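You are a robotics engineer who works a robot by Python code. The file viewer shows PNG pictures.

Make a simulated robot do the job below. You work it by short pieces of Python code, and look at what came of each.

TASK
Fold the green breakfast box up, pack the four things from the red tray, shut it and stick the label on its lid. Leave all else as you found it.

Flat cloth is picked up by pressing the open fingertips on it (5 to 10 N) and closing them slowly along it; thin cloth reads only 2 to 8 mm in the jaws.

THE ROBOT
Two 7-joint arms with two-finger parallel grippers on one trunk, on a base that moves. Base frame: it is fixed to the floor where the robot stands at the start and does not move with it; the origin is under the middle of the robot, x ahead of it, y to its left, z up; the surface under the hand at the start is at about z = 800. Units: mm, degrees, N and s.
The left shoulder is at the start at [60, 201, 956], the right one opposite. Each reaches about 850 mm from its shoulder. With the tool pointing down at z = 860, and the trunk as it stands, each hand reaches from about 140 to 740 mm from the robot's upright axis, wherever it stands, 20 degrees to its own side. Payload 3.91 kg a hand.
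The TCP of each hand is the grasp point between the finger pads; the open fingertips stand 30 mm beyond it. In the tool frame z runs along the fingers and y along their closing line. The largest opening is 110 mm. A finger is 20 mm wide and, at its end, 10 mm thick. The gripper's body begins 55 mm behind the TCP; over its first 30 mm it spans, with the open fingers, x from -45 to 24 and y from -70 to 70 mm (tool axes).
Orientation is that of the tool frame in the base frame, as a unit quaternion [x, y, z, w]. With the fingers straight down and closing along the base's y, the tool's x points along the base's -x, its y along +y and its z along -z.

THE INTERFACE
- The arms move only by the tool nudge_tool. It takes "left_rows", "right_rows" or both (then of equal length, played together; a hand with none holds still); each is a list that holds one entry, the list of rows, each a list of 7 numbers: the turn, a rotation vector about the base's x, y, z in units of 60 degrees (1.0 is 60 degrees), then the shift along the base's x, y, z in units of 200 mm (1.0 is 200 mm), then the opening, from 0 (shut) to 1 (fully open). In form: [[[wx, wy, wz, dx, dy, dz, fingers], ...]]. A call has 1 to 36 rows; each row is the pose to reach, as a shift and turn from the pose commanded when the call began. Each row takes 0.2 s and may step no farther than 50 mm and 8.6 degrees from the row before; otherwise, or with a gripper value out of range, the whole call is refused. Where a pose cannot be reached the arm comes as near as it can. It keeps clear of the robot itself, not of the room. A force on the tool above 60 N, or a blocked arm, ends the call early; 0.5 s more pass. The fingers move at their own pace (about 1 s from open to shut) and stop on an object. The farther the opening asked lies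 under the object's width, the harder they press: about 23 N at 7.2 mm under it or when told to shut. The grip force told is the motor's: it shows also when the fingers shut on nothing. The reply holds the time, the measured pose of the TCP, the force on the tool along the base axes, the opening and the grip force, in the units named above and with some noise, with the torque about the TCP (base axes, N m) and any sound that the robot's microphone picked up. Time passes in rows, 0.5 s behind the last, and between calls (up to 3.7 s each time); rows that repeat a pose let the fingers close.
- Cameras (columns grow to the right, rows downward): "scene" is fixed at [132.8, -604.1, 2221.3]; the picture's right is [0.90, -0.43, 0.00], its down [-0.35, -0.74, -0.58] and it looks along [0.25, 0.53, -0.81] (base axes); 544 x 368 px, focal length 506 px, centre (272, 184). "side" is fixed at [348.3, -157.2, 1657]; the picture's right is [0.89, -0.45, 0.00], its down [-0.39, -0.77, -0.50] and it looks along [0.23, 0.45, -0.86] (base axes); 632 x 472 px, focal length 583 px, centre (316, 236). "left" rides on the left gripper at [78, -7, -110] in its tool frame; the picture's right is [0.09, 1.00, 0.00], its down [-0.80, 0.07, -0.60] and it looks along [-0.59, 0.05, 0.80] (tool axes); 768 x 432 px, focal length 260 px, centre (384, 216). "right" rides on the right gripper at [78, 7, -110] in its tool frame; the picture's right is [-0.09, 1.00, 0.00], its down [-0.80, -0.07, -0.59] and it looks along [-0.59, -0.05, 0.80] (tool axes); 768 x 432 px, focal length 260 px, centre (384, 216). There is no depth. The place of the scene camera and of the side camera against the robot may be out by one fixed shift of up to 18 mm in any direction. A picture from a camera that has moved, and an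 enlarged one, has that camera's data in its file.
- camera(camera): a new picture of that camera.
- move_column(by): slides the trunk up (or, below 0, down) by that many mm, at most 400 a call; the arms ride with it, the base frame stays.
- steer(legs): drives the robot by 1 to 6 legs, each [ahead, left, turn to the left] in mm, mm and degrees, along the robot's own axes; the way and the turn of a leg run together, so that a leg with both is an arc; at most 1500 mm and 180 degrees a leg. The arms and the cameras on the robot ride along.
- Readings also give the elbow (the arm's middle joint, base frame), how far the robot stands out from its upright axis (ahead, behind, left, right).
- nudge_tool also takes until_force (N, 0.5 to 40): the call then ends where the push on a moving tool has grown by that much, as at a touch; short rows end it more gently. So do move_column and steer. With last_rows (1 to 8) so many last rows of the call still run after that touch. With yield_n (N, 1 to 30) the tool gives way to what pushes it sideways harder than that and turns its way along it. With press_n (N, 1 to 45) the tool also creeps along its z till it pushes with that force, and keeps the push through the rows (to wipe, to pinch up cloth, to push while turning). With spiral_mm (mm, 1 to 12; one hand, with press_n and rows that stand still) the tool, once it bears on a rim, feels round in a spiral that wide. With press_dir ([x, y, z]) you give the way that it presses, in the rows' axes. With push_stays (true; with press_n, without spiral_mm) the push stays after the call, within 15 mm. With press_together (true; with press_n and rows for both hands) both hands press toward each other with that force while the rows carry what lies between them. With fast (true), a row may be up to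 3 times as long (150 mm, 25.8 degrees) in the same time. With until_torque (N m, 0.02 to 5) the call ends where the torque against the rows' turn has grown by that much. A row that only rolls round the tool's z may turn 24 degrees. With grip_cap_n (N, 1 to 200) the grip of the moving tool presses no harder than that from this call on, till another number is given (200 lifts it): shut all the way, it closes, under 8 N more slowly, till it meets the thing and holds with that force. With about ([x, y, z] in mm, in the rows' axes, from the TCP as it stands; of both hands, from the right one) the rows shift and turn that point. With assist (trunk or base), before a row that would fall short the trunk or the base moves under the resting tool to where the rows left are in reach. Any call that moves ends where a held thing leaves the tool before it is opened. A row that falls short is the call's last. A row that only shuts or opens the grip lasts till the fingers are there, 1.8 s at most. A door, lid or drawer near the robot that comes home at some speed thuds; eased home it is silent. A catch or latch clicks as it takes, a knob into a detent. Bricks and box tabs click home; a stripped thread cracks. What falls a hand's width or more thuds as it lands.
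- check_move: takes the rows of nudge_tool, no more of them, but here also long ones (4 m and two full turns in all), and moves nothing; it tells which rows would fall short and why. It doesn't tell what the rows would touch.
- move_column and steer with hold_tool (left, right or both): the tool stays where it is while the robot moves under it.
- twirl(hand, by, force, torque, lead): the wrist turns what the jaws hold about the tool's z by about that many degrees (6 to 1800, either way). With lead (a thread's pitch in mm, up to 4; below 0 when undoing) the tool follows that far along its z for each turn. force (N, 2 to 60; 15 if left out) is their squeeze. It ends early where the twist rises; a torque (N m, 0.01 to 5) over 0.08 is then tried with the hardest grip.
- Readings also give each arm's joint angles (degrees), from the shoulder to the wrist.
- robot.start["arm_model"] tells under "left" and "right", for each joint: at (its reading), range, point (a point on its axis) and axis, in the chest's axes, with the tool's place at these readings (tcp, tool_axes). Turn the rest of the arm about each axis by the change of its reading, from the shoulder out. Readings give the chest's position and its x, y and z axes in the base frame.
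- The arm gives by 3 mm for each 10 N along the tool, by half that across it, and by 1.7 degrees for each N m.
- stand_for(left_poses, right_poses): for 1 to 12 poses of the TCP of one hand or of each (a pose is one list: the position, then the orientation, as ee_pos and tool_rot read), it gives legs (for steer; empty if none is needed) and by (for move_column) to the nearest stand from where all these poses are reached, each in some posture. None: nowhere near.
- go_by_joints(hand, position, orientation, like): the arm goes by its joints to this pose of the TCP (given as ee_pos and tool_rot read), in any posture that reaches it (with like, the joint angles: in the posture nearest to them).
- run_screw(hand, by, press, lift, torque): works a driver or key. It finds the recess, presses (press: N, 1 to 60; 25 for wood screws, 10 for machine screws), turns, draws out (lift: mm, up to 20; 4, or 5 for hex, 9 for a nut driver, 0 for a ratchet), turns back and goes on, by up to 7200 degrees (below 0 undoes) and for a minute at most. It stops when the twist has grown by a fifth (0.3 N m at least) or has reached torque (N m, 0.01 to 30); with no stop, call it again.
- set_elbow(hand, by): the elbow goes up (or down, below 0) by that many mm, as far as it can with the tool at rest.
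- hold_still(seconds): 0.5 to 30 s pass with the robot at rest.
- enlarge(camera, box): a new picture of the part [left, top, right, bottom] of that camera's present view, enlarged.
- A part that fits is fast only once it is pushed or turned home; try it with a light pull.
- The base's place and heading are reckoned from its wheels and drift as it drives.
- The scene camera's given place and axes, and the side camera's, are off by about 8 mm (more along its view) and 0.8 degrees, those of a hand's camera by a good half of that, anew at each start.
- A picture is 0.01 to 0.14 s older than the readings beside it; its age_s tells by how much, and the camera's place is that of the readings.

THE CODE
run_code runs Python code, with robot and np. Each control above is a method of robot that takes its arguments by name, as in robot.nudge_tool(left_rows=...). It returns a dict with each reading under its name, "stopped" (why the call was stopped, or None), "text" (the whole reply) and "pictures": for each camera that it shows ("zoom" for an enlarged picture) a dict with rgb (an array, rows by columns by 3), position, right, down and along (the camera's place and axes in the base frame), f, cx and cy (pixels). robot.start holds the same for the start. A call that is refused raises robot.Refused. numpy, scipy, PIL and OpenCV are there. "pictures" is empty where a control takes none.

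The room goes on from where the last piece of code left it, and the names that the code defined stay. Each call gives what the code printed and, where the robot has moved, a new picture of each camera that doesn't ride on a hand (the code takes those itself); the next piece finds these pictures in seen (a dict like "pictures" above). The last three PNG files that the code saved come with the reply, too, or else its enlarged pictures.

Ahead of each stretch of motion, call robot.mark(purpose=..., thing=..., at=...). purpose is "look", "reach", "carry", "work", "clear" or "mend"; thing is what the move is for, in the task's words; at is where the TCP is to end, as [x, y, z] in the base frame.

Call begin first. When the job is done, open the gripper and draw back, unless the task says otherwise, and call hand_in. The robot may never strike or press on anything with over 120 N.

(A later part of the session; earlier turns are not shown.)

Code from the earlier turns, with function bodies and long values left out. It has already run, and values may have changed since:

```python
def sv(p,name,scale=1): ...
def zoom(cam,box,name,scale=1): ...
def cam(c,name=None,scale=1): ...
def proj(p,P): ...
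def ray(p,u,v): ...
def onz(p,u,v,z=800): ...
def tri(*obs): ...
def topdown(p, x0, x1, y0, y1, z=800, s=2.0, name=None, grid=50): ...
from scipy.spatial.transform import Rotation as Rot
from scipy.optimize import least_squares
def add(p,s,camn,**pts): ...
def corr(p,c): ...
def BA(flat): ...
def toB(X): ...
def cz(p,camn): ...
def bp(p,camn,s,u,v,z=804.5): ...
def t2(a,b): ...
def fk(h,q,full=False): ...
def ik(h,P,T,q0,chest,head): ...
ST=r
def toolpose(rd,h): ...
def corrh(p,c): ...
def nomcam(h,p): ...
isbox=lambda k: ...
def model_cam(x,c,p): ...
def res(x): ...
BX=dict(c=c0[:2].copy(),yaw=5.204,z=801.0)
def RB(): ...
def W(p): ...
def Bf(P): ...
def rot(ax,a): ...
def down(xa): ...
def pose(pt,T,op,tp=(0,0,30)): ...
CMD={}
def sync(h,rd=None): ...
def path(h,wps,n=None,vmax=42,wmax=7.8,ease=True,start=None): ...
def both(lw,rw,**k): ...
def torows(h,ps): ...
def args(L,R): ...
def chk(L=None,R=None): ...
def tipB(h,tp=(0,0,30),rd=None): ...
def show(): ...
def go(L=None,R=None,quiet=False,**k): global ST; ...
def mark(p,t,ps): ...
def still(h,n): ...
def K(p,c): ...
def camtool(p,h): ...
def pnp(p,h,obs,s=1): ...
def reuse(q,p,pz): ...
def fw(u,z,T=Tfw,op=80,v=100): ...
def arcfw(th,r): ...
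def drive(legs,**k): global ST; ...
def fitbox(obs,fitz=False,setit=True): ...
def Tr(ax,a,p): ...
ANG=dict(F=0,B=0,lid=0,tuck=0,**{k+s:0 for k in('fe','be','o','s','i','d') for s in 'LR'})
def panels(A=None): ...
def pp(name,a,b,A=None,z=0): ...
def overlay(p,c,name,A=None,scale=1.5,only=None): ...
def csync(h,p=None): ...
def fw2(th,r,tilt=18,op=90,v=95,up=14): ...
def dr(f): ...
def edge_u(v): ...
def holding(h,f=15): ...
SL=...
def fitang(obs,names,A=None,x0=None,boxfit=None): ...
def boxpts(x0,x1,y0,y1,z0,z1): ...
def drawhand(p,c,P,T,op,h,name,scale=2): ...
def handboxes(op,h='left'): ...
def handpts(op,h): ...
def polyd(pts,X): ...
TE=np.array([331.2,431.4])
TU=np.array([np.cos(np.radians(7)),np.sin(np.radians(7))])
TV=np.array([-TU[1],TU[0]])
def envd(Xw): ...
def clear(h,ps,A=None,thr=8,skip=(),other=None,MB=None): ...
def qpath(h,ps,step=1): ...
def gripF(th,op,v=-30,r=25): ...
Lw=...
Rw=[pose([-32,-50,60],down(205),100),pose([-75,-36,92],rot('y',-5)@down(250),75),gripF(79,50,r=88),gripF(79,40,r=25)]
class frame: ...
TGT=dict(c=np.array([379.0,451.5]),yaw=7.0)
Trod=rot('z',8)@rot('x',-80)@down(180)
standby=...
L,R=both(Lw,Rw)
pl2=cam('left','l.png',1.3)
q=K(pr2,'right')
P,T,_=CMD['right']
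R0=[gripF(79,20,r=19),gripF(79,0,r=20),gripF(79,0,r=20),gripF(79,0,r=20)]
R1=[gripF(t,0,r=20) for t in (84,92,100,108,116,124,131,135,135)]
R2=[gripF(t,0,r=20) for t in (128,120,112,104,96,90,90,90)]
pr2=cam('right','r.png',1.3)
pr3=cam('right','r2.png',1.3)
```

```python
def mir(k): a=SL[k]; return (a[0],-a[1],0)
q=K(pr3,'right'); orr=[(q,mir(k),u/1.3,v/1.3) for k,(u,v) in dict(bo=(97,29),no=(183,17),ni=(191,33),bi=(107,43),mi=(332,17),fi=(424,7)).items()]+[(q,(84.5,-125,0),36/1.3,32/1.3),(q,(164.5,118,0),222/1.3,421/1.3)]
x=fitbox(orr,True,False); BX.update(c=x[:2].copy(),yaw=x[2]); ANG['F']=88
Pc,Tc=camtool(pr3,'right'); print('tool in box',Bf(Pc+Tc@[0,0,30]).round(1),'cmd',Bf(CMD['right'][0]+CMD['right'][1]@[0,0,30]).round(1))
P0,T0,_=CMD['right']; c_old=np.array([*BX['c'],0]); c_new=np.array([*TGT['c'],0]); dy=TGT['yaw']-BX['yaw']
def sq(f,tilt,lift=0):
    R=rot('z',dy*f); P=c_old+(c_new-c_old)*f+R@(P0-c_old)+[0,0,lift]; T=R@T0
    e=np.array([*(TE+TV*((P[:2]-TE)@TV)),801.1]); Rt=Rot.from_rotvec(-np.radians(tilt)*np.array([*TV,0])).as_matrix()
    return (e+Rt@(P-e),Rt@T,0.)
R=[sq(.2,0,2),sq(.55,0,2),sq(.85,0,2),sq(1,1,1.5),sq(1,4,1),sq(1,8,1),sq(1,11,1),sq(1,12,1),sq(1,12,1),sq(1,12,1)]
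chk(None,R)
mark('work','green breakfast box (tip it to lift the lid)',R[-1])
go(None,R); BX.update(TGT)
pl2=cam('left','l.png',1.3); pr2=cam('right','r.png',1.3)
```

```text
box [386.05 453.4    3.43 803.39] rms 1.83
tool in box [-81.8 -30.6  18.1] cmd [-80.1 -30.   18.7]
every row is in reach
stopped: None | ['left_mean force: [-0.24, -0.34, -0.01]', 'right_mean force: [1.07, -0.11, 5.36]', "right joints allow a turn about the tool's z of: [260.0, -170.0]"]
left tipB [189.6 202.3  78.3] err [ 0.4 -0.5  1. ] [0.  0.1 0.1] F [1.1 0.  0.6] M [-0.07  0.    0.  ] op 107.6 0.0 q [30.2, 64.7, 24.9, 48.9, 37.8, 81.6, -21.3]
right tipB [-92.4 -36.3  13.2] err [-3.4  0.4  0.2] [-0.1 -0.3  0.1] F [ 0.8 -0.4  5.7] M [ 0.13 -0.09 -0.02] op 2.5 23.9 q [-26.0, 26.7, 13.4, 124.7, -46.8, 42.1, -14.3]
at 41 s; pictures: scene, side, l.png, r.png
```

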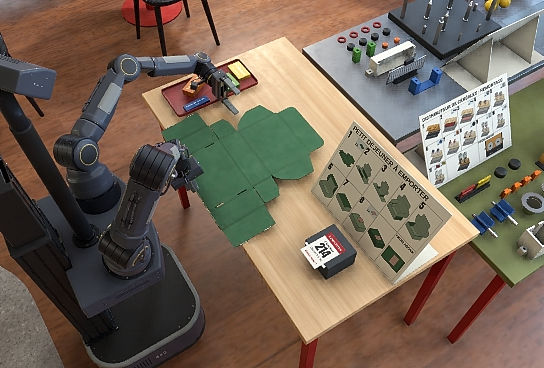

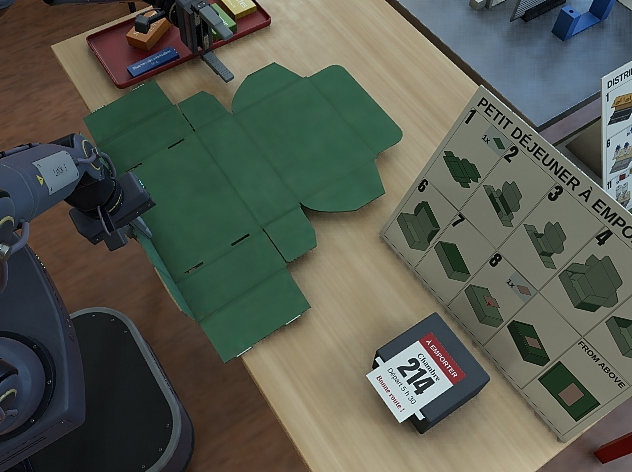

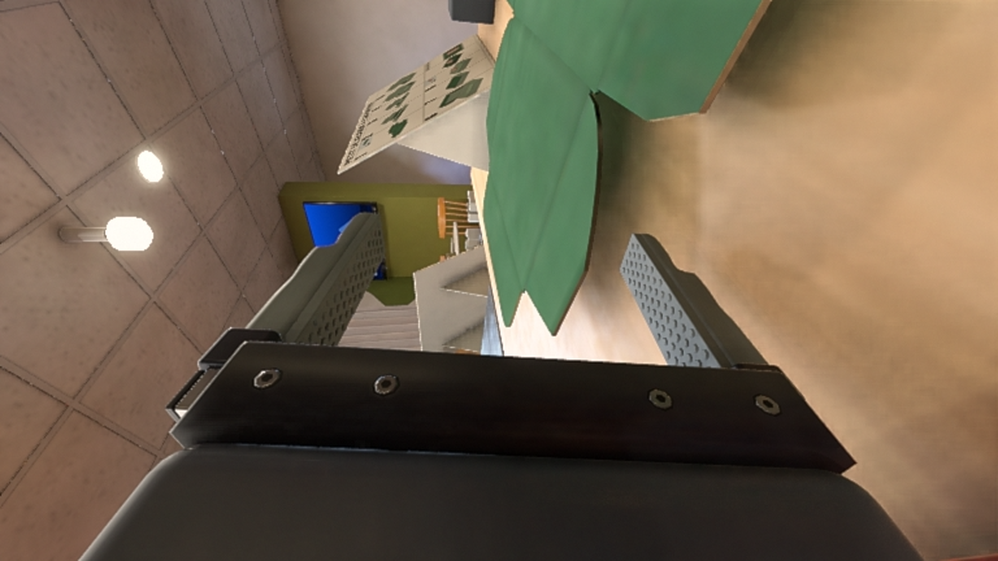

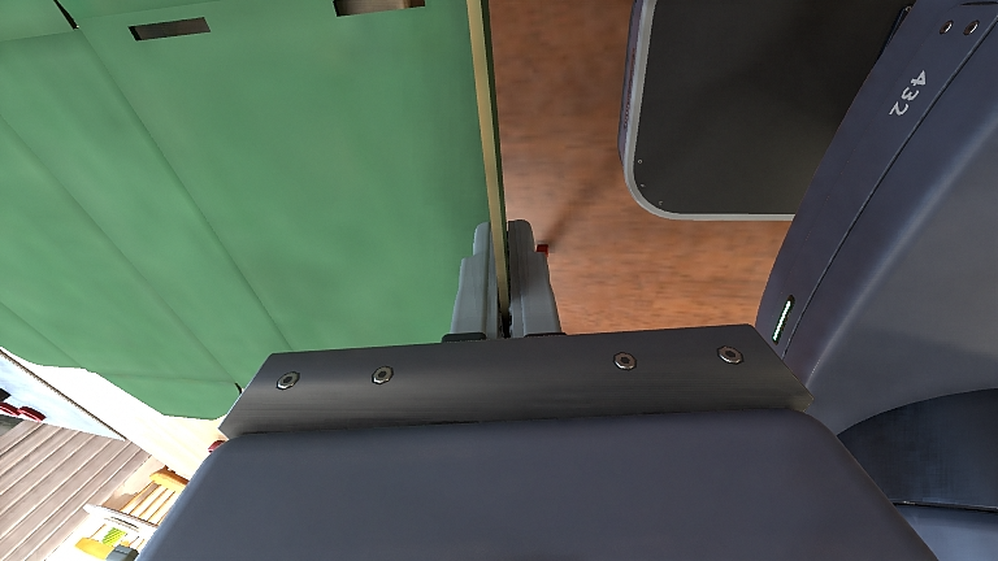

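```python
q=K(pl2,'left'); qs=K(seen['side'],'side')
obs=[(q,'lid',164.5,118,592/1.3,92/1.3),(q,'dL',295,185.5,554/1.3,332/1.3),(q,'beL',143.6,204.8,700/1.3,111/1.3),(q,'beL',156,179.7,641/1.3,120/1.3),(q,'lid',326.7,117,524/1.3,291/1.3),
 (qs,'dL',295,185.5,275,62.5),(qs,'beL',143.6,204.8,203,91),(qs,'iR',77.8,-288.8,310,306),(qs,'iR',-77.8,-288.8,225,362),(qs,'iL',77.8,288.8,154,81),(qs,'dR',295,-185.5,385,193)]
def MBt(a,du=0,dv=0,dyaw=0):
    M=Tr('y',-a,(-48,0,-2.6)); Z=Tr('z',dyaw,(0,0,0)); Z[:3,3]=[du,dv,0]; return M@Z
def f(x):
    M=MBt(x[0],x[3],x[4],x[5]); A=dict(B=x[1],lid=x[2])
    return np.concatenate([proj(p,W((M@np.append(pp(n,a,b,A),1))[:3]))-[u,v] for p,n,a,b,u,v in obs])
s=least_squares(f,[10,-5,-2,0,0,0]); print(s.x.round(1),s.fun.round(1)); x=s.x
for a,b in[(208,175),(208,118),(234,185),(398,0)]: print(a,b,(MBt(x[0],*x[3:])@np.append(pp('lid',a,b,dict(B=x[1],lid=x[2]),-2.6),1))[:3].round(1))
P,T=camtool(pl2,'left'); print('pad',Bf(P+T@[0,54,30]).round(1))
```

```text
[ 6.9 -1.9 -1.7  3.6 -4.1 -0.6] [-2.7  1.2 -0.3  2.2 -1.5 -0.7  3.8 -0.  -0.2  1.5 -0.5  0.7 -0.6  0.1
  0.7  2.5 -0.9  2.7 -0.4 -1.   0.5  1. ]
208 175 [211.8 168.9  23.5]
208 118 [211.2 111.9  23.4]
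234 185 [237.8 178.6  25. ]
398 0 [399.8  -8.   34.4]
pad [207.6 200.5  23.9]
at 41 s; pictures: none, as the robot has not moved
```

```python
csync('left',pl2); csync('right',pr2)
def fork(u,v,z,T=Trod,op=110): return pose([u,v,z],T,op,(0,op/2,30))
L=path('left',[fork(208,190,14),fork(207,160,13),fork(206,110,13)],vmax=25)
clear('left',L,skip=('lid','dL','B','beL'))
mark('reach','green breakfast box (under the lid)',L[-1])
go(L)
pl2=cam('left','l.png',1.3)
Rw=[(CMD['right'][0]+[0,0,2],CMD['right'][1],45.),gripF(80,62,v=-36,r=80),pose([-60,-38,95],rot('y',-4)@down(270),70),pose([0,-40,75],down(270),70),pose([5,-40,5],down(270),70)]
R=path('right',Rw); clear('right',R,A=dict(F=83),thr=6); chk(None,R); print(len(R))
```

```text
left near: {'tip+/table': (5.8, 4), 'fin+/table': (6.2, 4), 'body/tray': (4.7, 0)}
stopped: None | ["left joints allow a turn about the tool's z of: [180.0, -200.0]"]
left tipB [208.2 101.   67.5] err [1.1 0.5 0.3] [ 0.1 -0.4 -0.4] F [-0.7 -0.5  0. ] M [-0.   -0.04  0.02] op 107.6 0.1 q [24.8, 64.6, 26.5, 58.2, 39.2, 69.3, -24.2]
right tipB [-87.5 -29.4  13.2] err [-2.9  1.3 -0.9] [ 0.   0.  -0.2] F [ 0.3 -0.6  5.3] M [ 0.14 -0.09 -0.05] op 2.5 23.5 q [-26.0, 26.7, 13.5, 124.6, -46.7, 42.2, -14.3]
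right near: {'fin-/F': (3.0, 0), 'tip+/base': (5.0, 8), 'tip-/base': (5.0, 8)}
every row is in reach
9
at 43 s; pictures: scene, side, l.png
```

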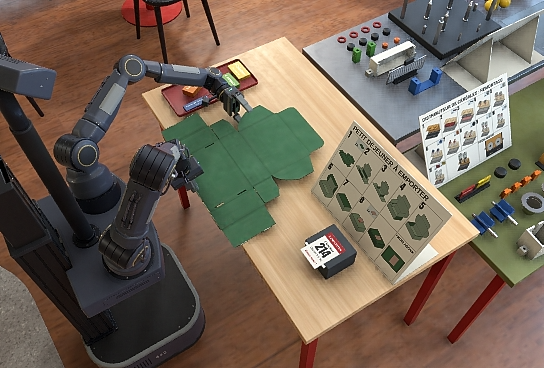

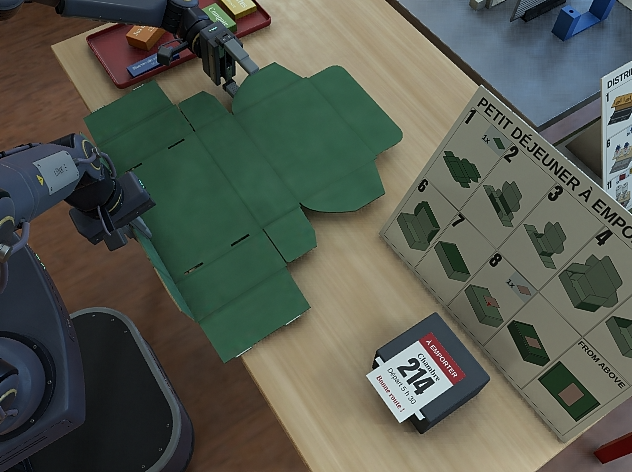

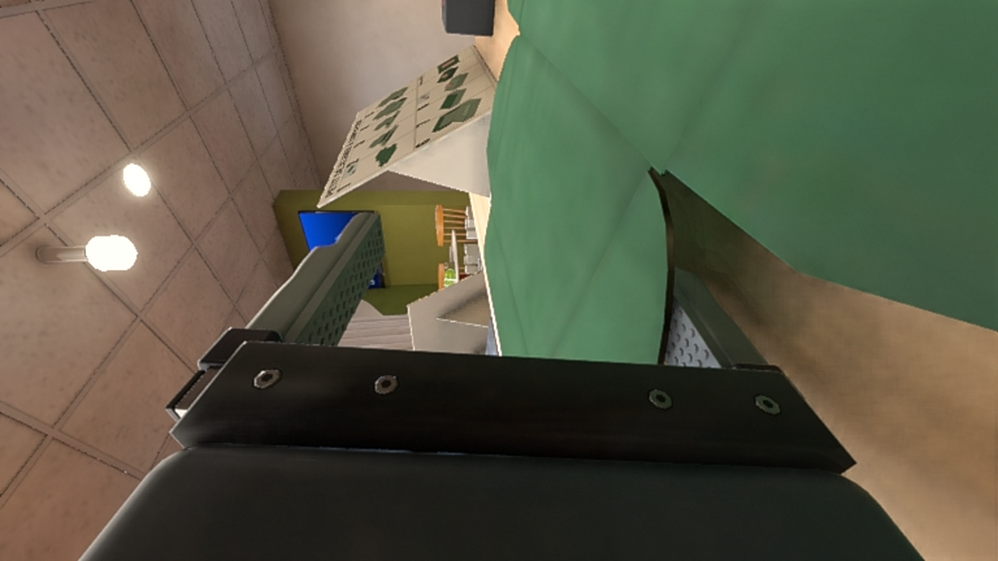

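```python
P0,T0,_=CMD['right']
R0=[(P0,T0,60.)]*3
R=R0+path('right',Rw[1:],start=R0[-1])
mark('reach','green breakfast box (hold the floor down)',R[-1])
go(None,R)
def hold(h,f=25,n=6):
    c=CMD[h]; go(**{h[0].upper():[c]*n},press_n=f,push_stays=True)
    P,T=camtool(cam(h),h); F=np.array(ST[h+'_wrist_force']); CMD[h]=(np.array([c[0][0],c[0][1],P[2]-0.3*f-0.5]),c[1],c[2])
hold('right')
pl2=cam('left','l.png',1.3); pr2=cam('right','r.png',1.3)
```

```text
stopped: None | ["right joints allow a turn about the tool's z of: [290.0, -150.0]"]
left tipB [207.8 101.2  67.1] err [ 0.7  0.7 -0.1] [-0.  -0.3 -0.5] F [-0.1 -0.1 -2.7] M [-0.03  0.01 -0.01] op 108.1 0.4 q [24.9, 64.5, 26.5, 58.5, 39.3, 69.2, -24.3]
right tipB [  2.8 -37.8   2.4] err [-2.   2.2 -2.6] [0.2 0.3 0.1] F [ 1.5 -0.1  3. ] M [-0.01 -0.13 -0.06] op 70.8 0.8 q [-14.1, 39.4, 14.0, 100.0, -32.8, 55.6, -42.0]
stopped: None | ['left_mean force: [-0.02, -0.07, -2.49]', 'right_mean force: [0.09, -1.09, 18.15]', 'right_still pressing with: 25', "right joints allow a turn about the tool's z of: [290.0, -150.0]"]
left tipB [207.2 101.9  67.2] err [0.1 1.4 0. ] [-0.  -0.4 -0.5] F [-0.5  0.1 -2.1] M [-0.04  0.03 -0.01] op 108.1 0.8 q [24.9, 64.7, 26.5, 58.2, 39.2, 69.3, -24.3]
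right tipB [  3.9 -37.3  -1.6] err [0. 0. 0.] [0. 0. 0.] F [-1.  -1.4 25.7] M [-0.08 -0.12 -0.03] op 70.3 0.0 q [-14.2, 39.9, 13.6, 100.2, -33.3, 54.8, -41.6]
at 48 s; pictures: scene, side, l.png, r.png
```

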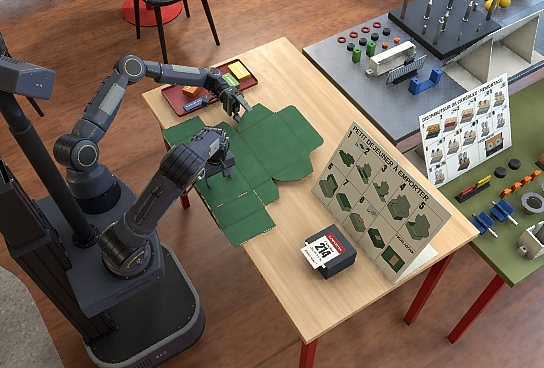

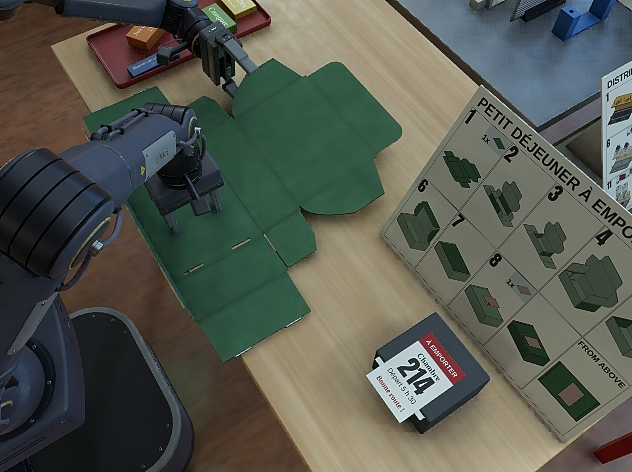

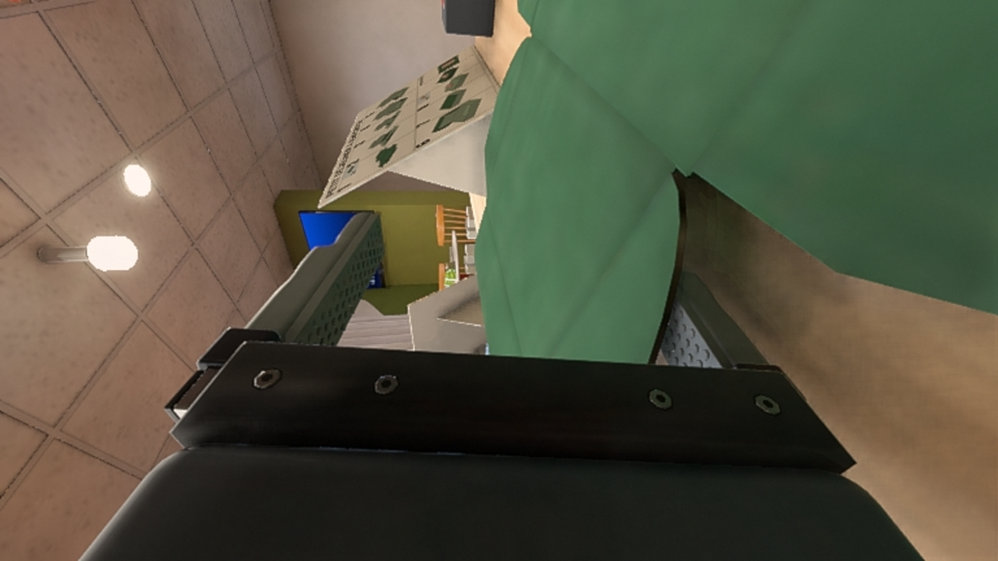

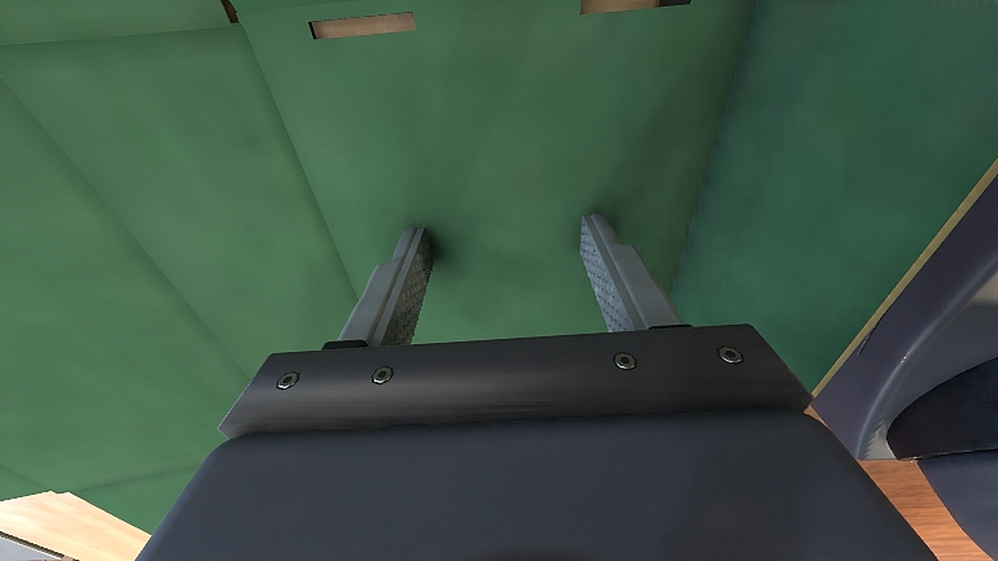

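```python
q=K(pr2,'right'); orr=[(q,mir(k),u/1.3,v/1.3) for k,(u,v) in dict(bo=(307,22),no=(413,11),ni=(416,30),bi=(314,40),mi=(581,14),fi=(690,2)).items()]+[(q,(-84,-100,0),745/1.3,35/1.3)][:0]+[(q,(84.5,-125,0),238/1.3,24/1.3)]
x=fitbox(orr,True,False)
def linefit(p,name,a0,b0,a1,b1,uvs,names,x0,A=None,z=0,boxfit=None):
    "fit angles so that the panel's line (a0,b0)-(a1,b1) passes through the pixels"
    A=dict(A or {}); old=dict(BX)
    if boxfit is not None: BX.update(c=boxfit[:2].copy(),yaw=boxfit[2],z=boxfit[3])
    def f(x):
        A.update(dict(zip(names,x))); X0=W(pp(name,a0,b0,A,z));X1=W(pp(name,a1,b1,A,z)); n=np.cross(X0-p['position'],X1-p['position']); n/=np.linalg.norm(n)
        return [ray(p,u,v)[1]@n*p['f'] for u,v in uvs]
    s=least_squares(f,x0); BX.update(old); print(dict(zip(names,s.x.round(1))),s.fun.round(1)); return s.x
linefit(q,'F',-161.7,-100,-161.7,100,[(997/1.3,159/1.3),(812/1.3,392/1.3)],['F'],[85],boxfit=x)
linefit(q,'F',-84,-100,-84,100,[(756/1.3,0/1.3),(676/1.3,300/1.3)],['F'],[85],boxfit=x)
for u,v in[(756,0),(676,300),(243,30),(355,290)]: print(Bf(onz(q,u/1.3,v/1.3,x[3])).round(1))
```

```text
box [383.11 451.67   6.45 800.37] rms 0.83
{'F': np.float64(84.9)} [-0.2  0.3]
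{'F': np.float64(11.2)} [ 2.  -2.6]
[ -79.3 -118.2   -3.3]
[-81.9   6.   -3.3]
[  87.  -124.6   -3.3]
[ 86.9 -15.   -3.3]
at 48 s; pictures: none, as the robot has not moved
```

```python
BX.update(c=np.array([382.3,451.7]),yaw=6.5); ANG['F']=85
def lidpush(ph,d=122,op=None,v=108,roll=None):
    a=np.radians(ph); rho=np.clip((ph-10)*0.9,0,85) if roll is None else roll; op=op or float(np.interp(ph,[10,70],[110,55]))
    T=rot('z',8)@rot('x',-float(np.interp(ph,[10,70],[80,75])))@down(180)@rot('z',rho)
    return pose([84+d*np.cos(a)+1.3*np.sin(a),v,-1.3+d*np.sin(a)-1.3*np.cos(a)],T,op,(10,op/2,30))
ps=lidpush(60); print((RB().T@ps[1]).round(2), Bf(CMD['left'][0]+CMD['left'][1]@[10,55,30]))
phs=[11,17,24,32,40,48,56,64,72,78]
L=[lidpush(p,d=np.interp(p,[10,50],[114,124])) for p in phs]
clear('left',L,A=[{'B':p} for p in phs],other=[CMD['right']],thr=10); clear('right',[CMD['right']],A={'B':80,'lid':5},thr=15); chk(L)
phs2=[86,94,102,110,118,126,134,138]
L2=[lidpush(p,d=124) for p in phs2]
clear('left',L2,A=[{'B':p} for p in phs2],thr=12); chk(L+L2)
hold2=pose([5,-250,3],down(270),90)
clear('right',[hold2]*8,A=[{'B':p,'lid':5} for p in phs2],thr=25)
```

```text
[[-0.72  0.68  0.13]
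 [ 0.07  0.27 -0.96]
 [-0.69 -0.69 -0.24]] [191.84065085 110.49023997  13.        ]
left near: {'tip+/lid': (0.0, 0), 'tip+/dL': (0.0, 0), 'fin+/dL': (0.0, 0), 'car+/dL': (0.0, 3), 'body/dL': (1.0, 8), 'sb/dL': (1.3, 9)}
right near: {'tip+/table': (-6.7, 0), 'tip+/base': (0.5, 0), 'tip-/table': (-6.7, 0), 'tip-/base': (0.5, 0)}
every row is in reach
left near: {'tip+/lid': (0.0, 0), 'tip+/dL': (0.0, 0), 'fin+/lid': (10.4, 1), 'fin+/dL': (0.0, 0), 'car+/dL': (0.0, 0), 'body/dL': (0.0, 0), 'sb/dL': (0.0, 1), 'car-/dL': (3.1, 7), 'tip-/lid': (11.7, 7), 'tip-/dL': (11.7, 7), 'fin-/lid': (11.7, 7), 'fin-/dL': (7.2, 7)}
every row is in reach
right near: {'tip+/table': (5.6, 0), 'tip+/iR': (3.0, 0), 'tip-/table': (5.6, 0), 'tip-/iR': (3.0, 0), 'sb/dR': (18.5, 5), 'wrist/dR': (16.1, 3)}
at 48 s; pictures: scene, side
```

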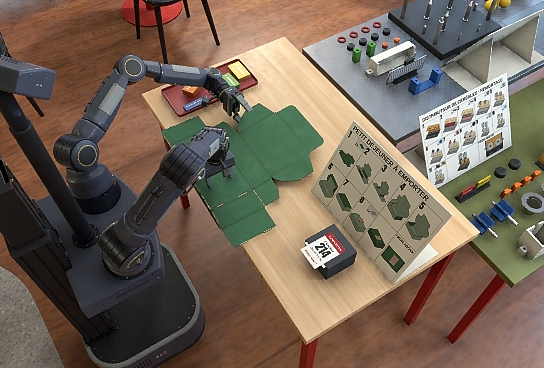

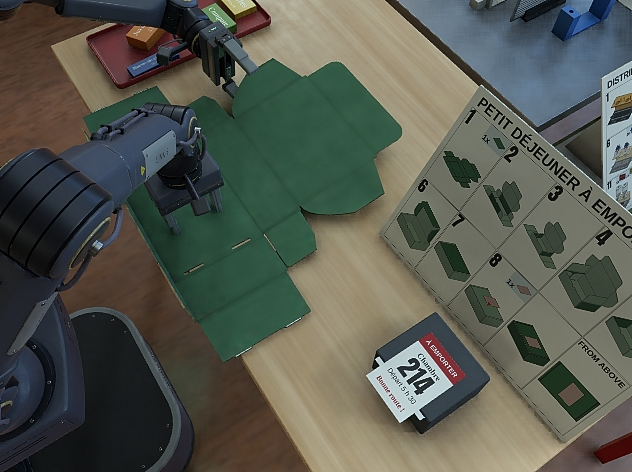

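```python
def lidpush(ph,d=116,op=None,roll=None):
    a=np.radians(ph); rho=np.clip((ph-10)*0.9,0,85) if roll is None else roll; op=op or float(np.interp(ph,[10,70],[110,60])); v=np.interp(ph,[10,60],[110,116])
    T=rot('z',float(np.interp(ph,[10,70],[8,2])))@rot('x',-float(np.interp(ph,[10,70],[80,78])))@down(180)@rot('z',rho)
    return pose([84+d*np.cos(a)+1.3*np.sin(a),v,-1.3+d*np.sin(a)-1.3*np.cos(a)],T,op,(10,op/2,30))
phs=[11,17,24,32,40,48,56,64,72,79]
L=[lidpush(p,d=np.interp(p,[10,50],[111,118])) for p in phs]
L2=[lidpush(p,d=118) for p in phs2]
clear('left',L+L2,A=[{'B':p} for p in phs+phs2],thr=10); chk(L+L2)
mark('work','green breakfast box (fold the back wall up)',L[-1])
go(L+[L[-1]]*2); holding('right')
pl2=cam('left','l.png',1.3)
```

```text
left near: {'tip+/lid': (0.0, 0), 'tip+/dL': (0.0, 0), 'fin+/dL': (0.0, 0), 'car+/dL': (0.0, 4), 'body/dL': (3.3, 17), 'sb/dL': (6.8, 14), 'fin-/dL': (8.8, 17), 'car-/dL': (5.4, 17)}
every row is in reach
stopped: None | ['left_mean force: [1.5, 0.54, -0.09]', 'right_mean force: [-0.73, -1.7, 23.71]', 'right_still pressing with: 25', "left joints allow a turn about the tool's z of: [150.0, -270.0]"]
left tipB [ 87.  111.2 138.6] err [0.8 0.7 2. ] [ 0.1 -0.3 -0. ] F [ 2.1 -0.2 -1. ] M [ 0.02 -0.01 -0.02] op 60.6 1.3 q [39.4, 47.5, 42.4, 84.9, 30.9, 65.3, -82.9]
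right tipB [  0.9 -37.1  -1.6] err [-1.1  2.6  7.7] [ 0.1 -0.1 -0. ] F [-1.  -1.5 24.2] M [-0.07 -0.11 -0.04] op 70.3 0.1 q [-14.2, 39.9, 13.6, 100.1, -33.3, 54.8, -41.6]
at 51 s; pictures: scene, side, l.png
```

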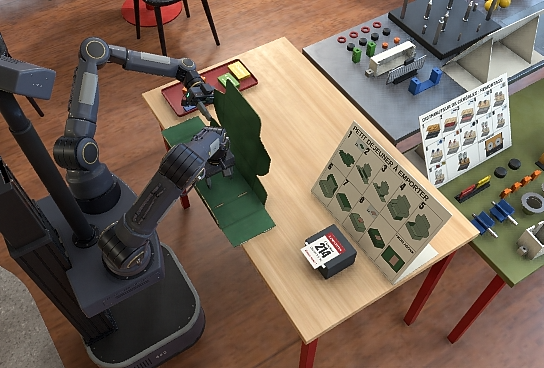

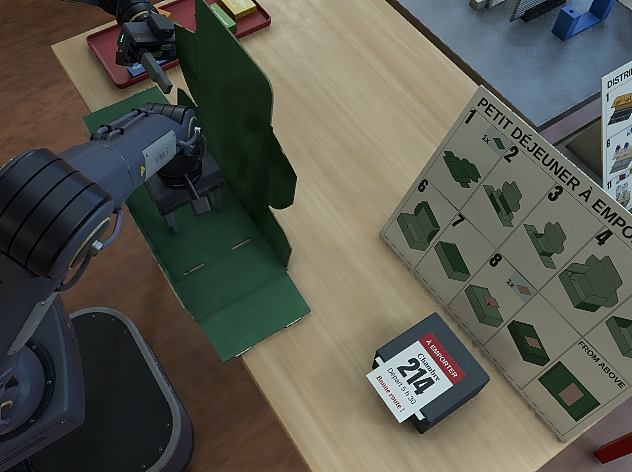

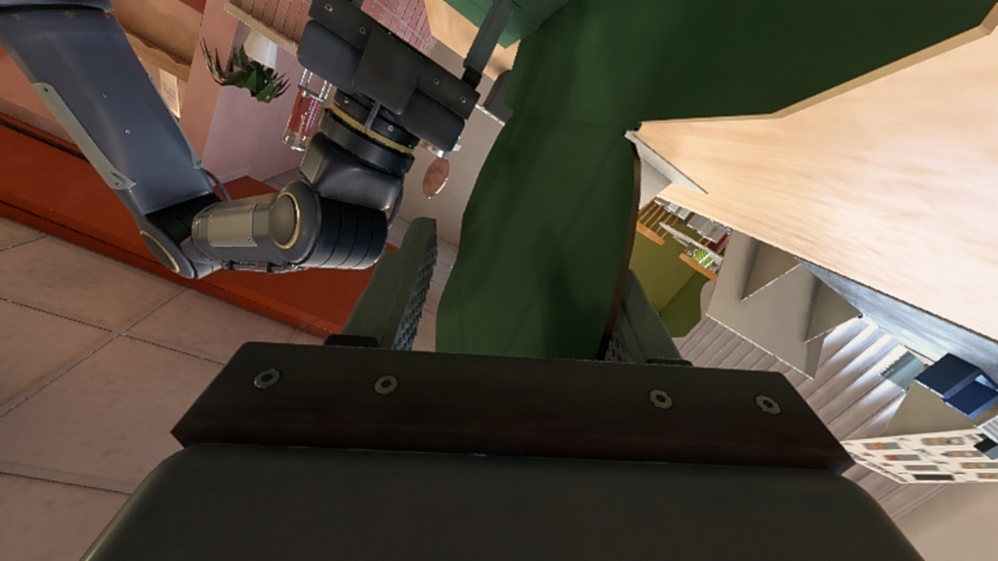

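```python
Lb=[lidpush(p,d=118) for p in (72,64,57,53)]
Rr=[CMD['right']]*4+path('right',[pose([4,-50,14],down(270),72),pose([4,-150,22],down(270),76),pose([5,-245,14],down(270),80),pose([5,-255,3],down(270),80)])
clear('right',Rr,A={'B':53},thr=10); chk(Lb,Rr)
mark('reach','green breakfast box (hold its right side panel)',Rr[-1])
go(Lb,Rr)
hold('right',30)
pl2=cam('left','l.png',1.3); pr2=cam('right','r.png',1.3)
```

```text
right near: {'tip+/table': (-6.7, 3), 'tip+/base': (0.5, 3), 'tip-/table': (-6.7, 3), 'tip-/base': (0.5, 3), 'tip+/iR': (3.0, 10), 'tip-/iR': (3.0, 10)}
every row is in reach
stopped: None | ["left joints allow a turn about the tool's z of: [160.0, -240.0]", "right joints allow a turn about the tool's z of: [320.0, -110.0]"]
left tipB [142.2 108.1 128. ] err [1.1 0.8 1.4] [ 0.1 -0.1 -0.1] F [ 0.1  0.5 -0.9] M [-0.04  0.   -0.01] op 74.6 0.4 q [31.3, 53.3, 35.4, 72.2, 33.3, 68.6, -58.5]
right tipB [   2.6 -252.9    2.2] err [-2.2  2.  -0.8] [ 0.3  0.4 -0. ] F [-0.4  0.  -1.4] M [-0.02  0.01 -0.02] op 80.3 0.0 q [12.3, 25.7, 9.9, 105.1, -30.8, 52.8, -73.1]
stopped: None | ['left_mean force: [0.52, 0.2, -0.1]', 'right_mean force: [-3.29, -1.99, 21.68]', 'right_still pressing with: 30', "right joints allow a turn about the tool's z of: [320.0, -110.0]"]
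left tipB [140.2 108.6 127.3] err [-0.9  1.4  0.7] [ 0.1 -0.1 -0.1] F [ 0.2 -0.1 -0.2] M [-0.03  0.    0.  ] op 74.6 0.0 q [31.2, 53.6, 35.3, 72.0, 33.2, 68.7, -58.5]
right tipB [   4.  -253.3   -0.5] err [0. 0. 0.] [0. 0. 0.] F [-6.5 -2.3 29.7] M [-0.05  0.02 -0.01] op 79.6 0.0 q [12.3, 26.3, 9.6, 105.1, -31.3, 52.0, -72.9]
at 55 s; pictures: scene, side, l.png, r.png
```

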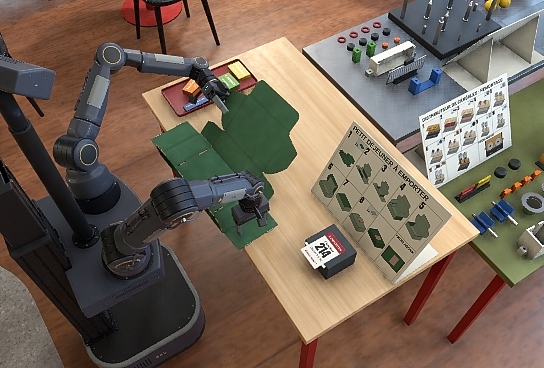

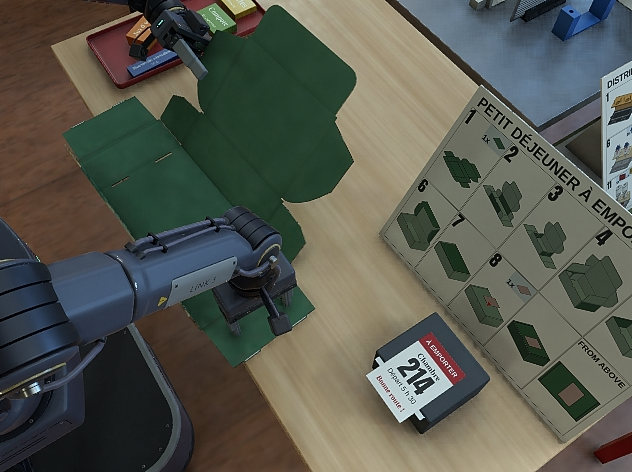

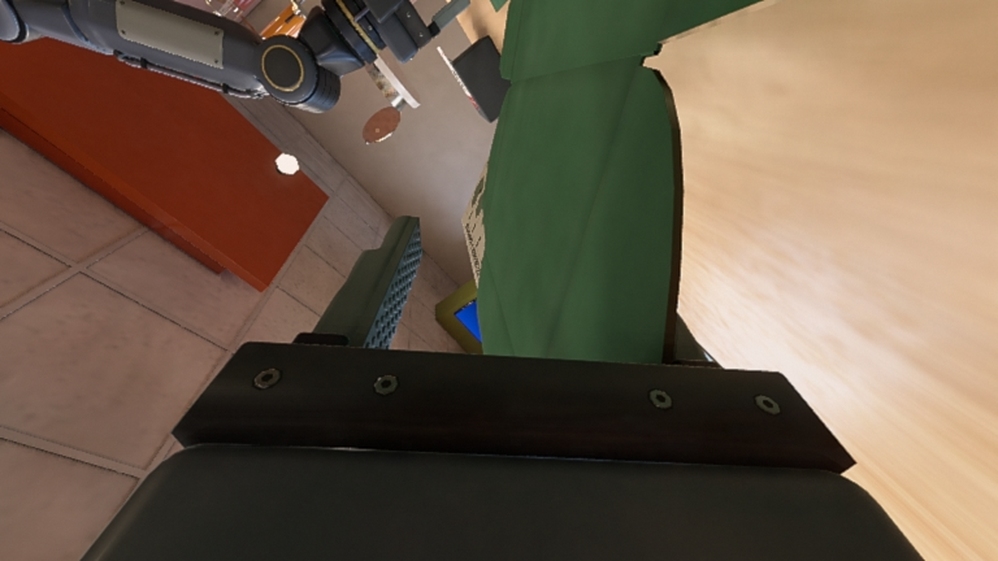

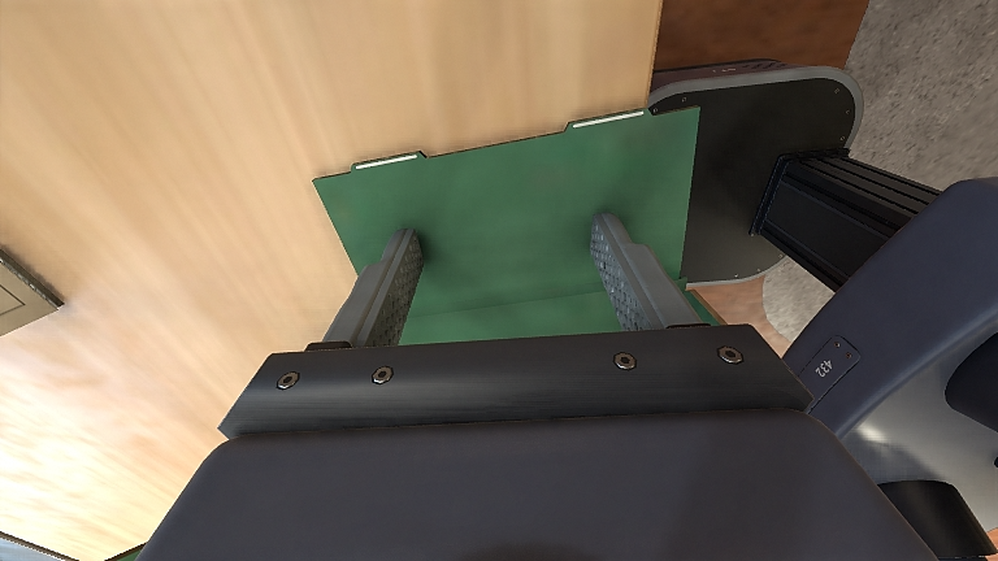

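```python
zs=zoom('side',[50,0,370,380],'z1.png',2.2)
q=K(pr2,'right'); orr=[(q,(77.8,-288.8,0),313/1.3,181/1.3),(q,(-77.8,-288.8,0),700/1.3,107/1.3),(q,(-85,-206.8,0),687/1.3,277/1.3)]
x=fitbox(orr,True,False)
print(onz(q,660/1.3,0,799),onz(q,648/1.3,95/1.3,799),[(onz(q,u/1.3,v/1.3,799)[:2]-TE)@TU for u,v in[(660,0),(648,95)]])
```

```text
z1.png (472, 632, 3) {'position': array([ 348.3, -157.2, 1657. ]), 'right': array([ 0.8918, -0.4524,  0.    ]), 'down': array([-0.391 , -0.7708, -0.503 ]), 'along': array([ 0.2275,  0.4486, -0.8643]), 'f': 724.1, 'cx': 392.5, 'cy': 293.1, 'age_s': 0.124}
box [361.29 440.03  12.17 800.39] rms 0.9
[369.75016191 111.46910669 799.        ] [365.75976467 138.39808489 799.        ] [np.float64(-0.7269530554169117), np.float64(-1.405789585248567)]
at 55 s; pictures: z1.png
```

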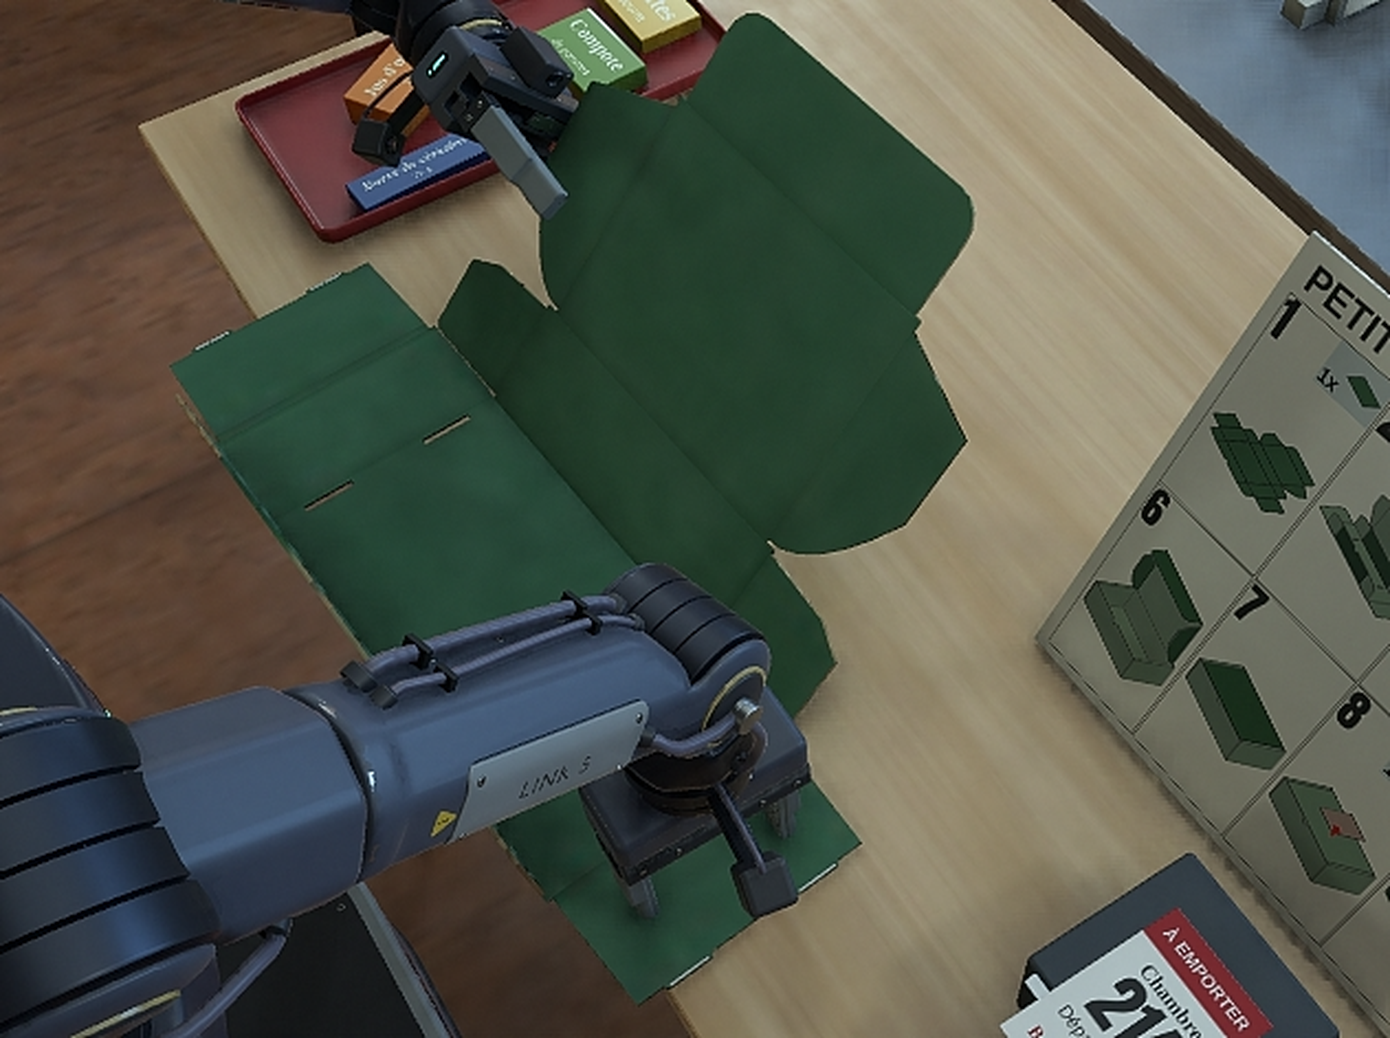

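```python
def fitall(obs,names,x0,A=None,fitpose=True,setit=False,zoff=None):
    "obs: (corrected pic, panel, a, b, u, v[, zlocal]); cameras see the floor about 2.7 lower than the hands feel it"
    A=dict(A or {}); zc=BX['z']-2.7
    def f(x):
        A.update(dict(zip(names,x[3:]))); R=rot('z',x[2]); o=np.array([x[0],x[1],zc]); pn=panels(A)
        r=[(proj(o_[0],R@(pn[o_[1]][0]@np.array([o_[2],o_[3],o_[6] if len(o_)>6 else 0,1.]))[:3]+o)-o_[4:6]) for o_ in obs]
        w=0.01 if fitpose else 100
        return np.concatenate(r+[w*(x[:3]-[*BX['c'],BX['yaw']])])
    s=least_squares(f,[*BX['c'],BX['yaw']]+list(x0)); print('pose',s.x[:3].round(1),dict(zip(names,s.x[3:].round(1).tolist())),'res',s.fun[:-3].round(1).tolist())
    if setit: BX.update(c=s.x[:2].copy(),yaw=s.x[2]); ANG.update(dict(zip(names,s.x[3:])))
    return s.x
qs=K(zs,'side'); S=2.2
ob=[(qs,n,a,b,u/S,v/S) for n,a,b,u,v in [('iL',77.8,288.8,368,263),('iL',-77.8,288.8,170,366),('iR',77.8,-288.8,861,843),('iR',-77.8,-288.8,638,1003),('base',62,121.6,469,418),('base',-62,121.6,305,508),('lid',164.5,-118,770,542),('lid',326.7,-118,921,320),('dR',295,-185.5,967,440),('lid',164.5,118,555,308),('lid',326.7,118,685,97),('dL',295,185.5,597,83),('beR',143.6,-204.8,835,663)]]
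fitall(ob,['B','lid','dL'],[50,0,0])
x=fitall(ob+[(o[0],'base',o[1][0],o[1][1],o[2],o[3]) for o in orr],['B','lid','dL'],[50,0,0],setit=True)
print([round(edge_u(v),1) for v in(-250,-170,0,128,170,250)])
csync('left',pl2); P,T,op=CMD['left']; print(Bf(P+T@[10,op/2,30])); print(tipB('right'))
```

```text
pose [365.  440.1  12. ] {'B': 44.3, 'lid': -0.1, 'dL': 0.7} res [-0.3, -0.4, -0.3, -0.4, 0.0, -0.4, 0.2, 0.7, -0.1, -0.9, 0.2, 0.4, -1.0, -0.8, 0.7, 1.0, -0.1, 0.4, 0.5, 0.2, -0.8, -0.1, 0.1, -0.3, 0.7, 0.2]
pose [363.6 440.2  11.8] {'B': 43.0, 'lid': 1.4, 'dL': 1.6} res [-0.5, -0.4, -0.8, -0.5, -1.5, 0.5, -1.8, 1.4, -0.7, -0.7, -0.6, 0.4, -1.2, -0.1, 0.3, 2.1, -0.7, 1.5, 0.8, 0.7, -0.7, 0.6, -0.1, 0.2, 0.0, 1.0, -2.1, -0.9, -1.2, 0.3, -0.6, 2.4]
[np.float64(-54.9), np.float64(-48.0), np.float64(-33.3), np.float64(-22.2), np.float64(-18.6), np.float64(-11.7)]
[185.92899302 108.43157364  93.80732238]
[   1.06879205 -245.15705346   -0.5       ]
at 55 s; pictures: none, as the robot has not moved
```

```python
def armclear(h,As,P=None,T=None):
    if P is None: P,T=toolpose(ST,h)
    wr=Bf(P+T@[0,0,-205]); el=Bf(ST[h+'_elbow']); X=np.linspace(wr,el,30); best=(1e9,)
    for i,A in enumerate(As):
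        for n,(M,pts) in panels(A).items():
            Xl=(X-M[:3,3])@M[:3,:3]; d=np.hypot(polyd(pts,Xl[:,:2]),Xl[:,2]).min()-50
            if d<best[0]: best=(round(d,1),n,i)
    print(h,'forearm',best,wr.round(0),el.round(0))
phs2=[48,55,63,71,79,87,95,103,111,119,127,133,137]
As=[{'B':p,'lid':4} for p in phs2]
Ph,Th=camtool(pr2,'right')
clear('right',[(Ph,Th,80)]*len(As),A=As,thr=25,skip=('table','iR')); armclear('right',As)
L=[lidpush(p,d=np.interp(p,[44,80],[137,120]),op=float(np.interp(p,[44,70],[74,60])),roll=np.clip(39+(p-43)*0.8,0,85)) for p in phs2]
clear('left',L,A=[{'B':p} for p in phs2],thr=10); chk(L)
print(np.degrees((Rot.from_matrix(L[0][1])*Rot.from_matrix(CMD['left'][1]).inv()).magnitude()))
```

```text
right near: {'tip+/sR': (19.4, 0), 'sb/dR': (12.8, 10), 'wrist/dR': (12.5, 8)}
right forearm (np.float64(22.7), 'dR', 7) [   1. -245.  234.] [-239. -296.  427.]
left near: {'tip+/lid': (1.0, 12), 'tip+/dL': (0.0, 0), 'fin+/dL': (0.0, 0), 'car+/dL': (0.0, 0), 'body/dL': (3.0, 12), 'sb/dL': (6.6, 9), 'car-/dL': (2.1, 12), 'fin-/dL': (5.8, 12)}
every row is in reach
6.497530826706932
at 55 s; pictures: scene, side
```

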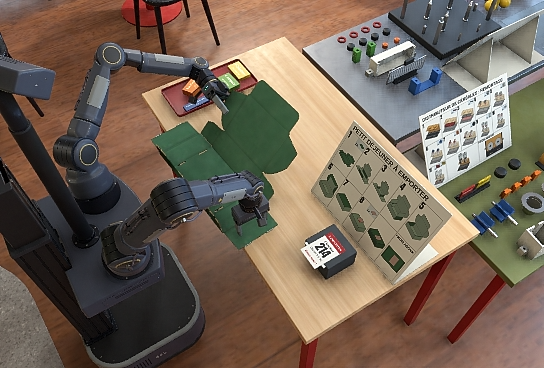

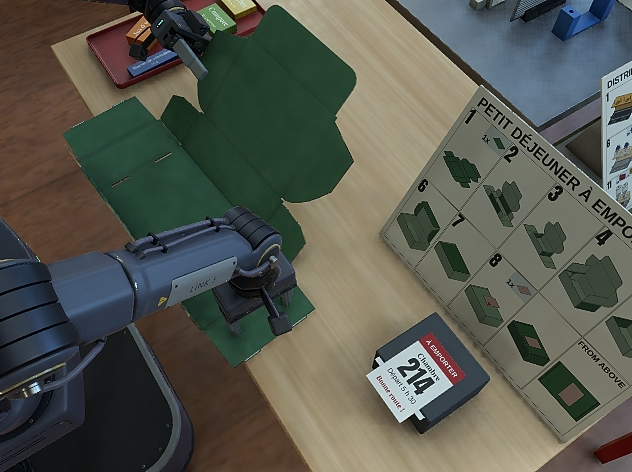

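```python
L=[lidpush(p,d=np.interp(p,[44,80],[137,120]),op=74,roll=np.clip(39+(p-43)*0.8,0,88)) for p in phs2]+[lidpush(138,d=120,op=74,roll=88)]*2
mark('work','green breakfast box (crease the back wall upright)',L[-1])
go(L); holding('right')
ps2=cam('side','s.png',1.5)
L=[lidpush(p,d=120,op=74,roll=np.clip(39+(p-43)*0.8,70,88)) for p in (130,119,107,96,86,79,76)]
mark('clear','green breakfast box (back wall)',L[-1])
go(L)
pl2=cam('left','l.png',1.3)
zs=zoom('side',[50,0,370,380],'z1.png',2.2)
```

```text
stopped: None | ['right_still pressing with: 30', "left joints allow a turn about the tool's z of: [140.0, -320.0]"]
left tipB [-40.7 112.3  90.3] err [ 0.1 -0.  -0.8] [-0.2 -0.2  0.1] F [ 2.  -0.1  2.8] M [-0.07 -0.13  0.02] op 75.0 1.1 q [65.9, 41.1, 55.3, 123.8, 36.0, 45.6, -127.7]
right tipB [   1.  -245.2   -0.6] err [-0.9  1.8  9.8] [-0.1  0.1 -0. ] F [-3.3 -3.2 30.4] M [-0.11  0.11 -0.01] op 79.6 0.0 q [12.2, 26.4, 9.6, 105.1, -31.4, 52.0, -72.8]
stopped: None | ['right_still pressing with: 30', "left joints allow a turn about the tool's z of: [150.0, -280.0]"]
left tipB [ 84.6 110.5 136.2] err [ 1.4  0.2 -0.2] [-0.   0.2  0.1] F [-0.6  0.6  0.3] M [0.04 0.   0.01] op 74.8 0.1 q [46.8, 42.8, 46.7, 97.7, 34.9, 56.2, -94.6]
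right tipB [   1.1 -245.1   -0.6] err [-0.8  1.9  9.8] [-0.1  0.1 -0. ] F [-2.9 -2.9 29.7] M [-0.07  0.09  0.03] op 79.6 0.0 q [12.2, 26.3, 9.6, 105.1, -31.4, 51.9, -72.8]
z1.png (472, 632, 3) {'position': array([ 348.3, -157.2, 1657. ]), 'right': array([ 0.8918, -0.4524,  0.    ]), 'down': array([-0.391 , -0.7708, -0.503 ]), 'along': array([ 0.2275,  0.4486, -0.8643]), 'f': 724.1, 'cx': 392.5, 'cy': 293.1, 'age_s': 0.093}
at 60 s; pictures: scene, side, s.png, l.png, z1.png
```

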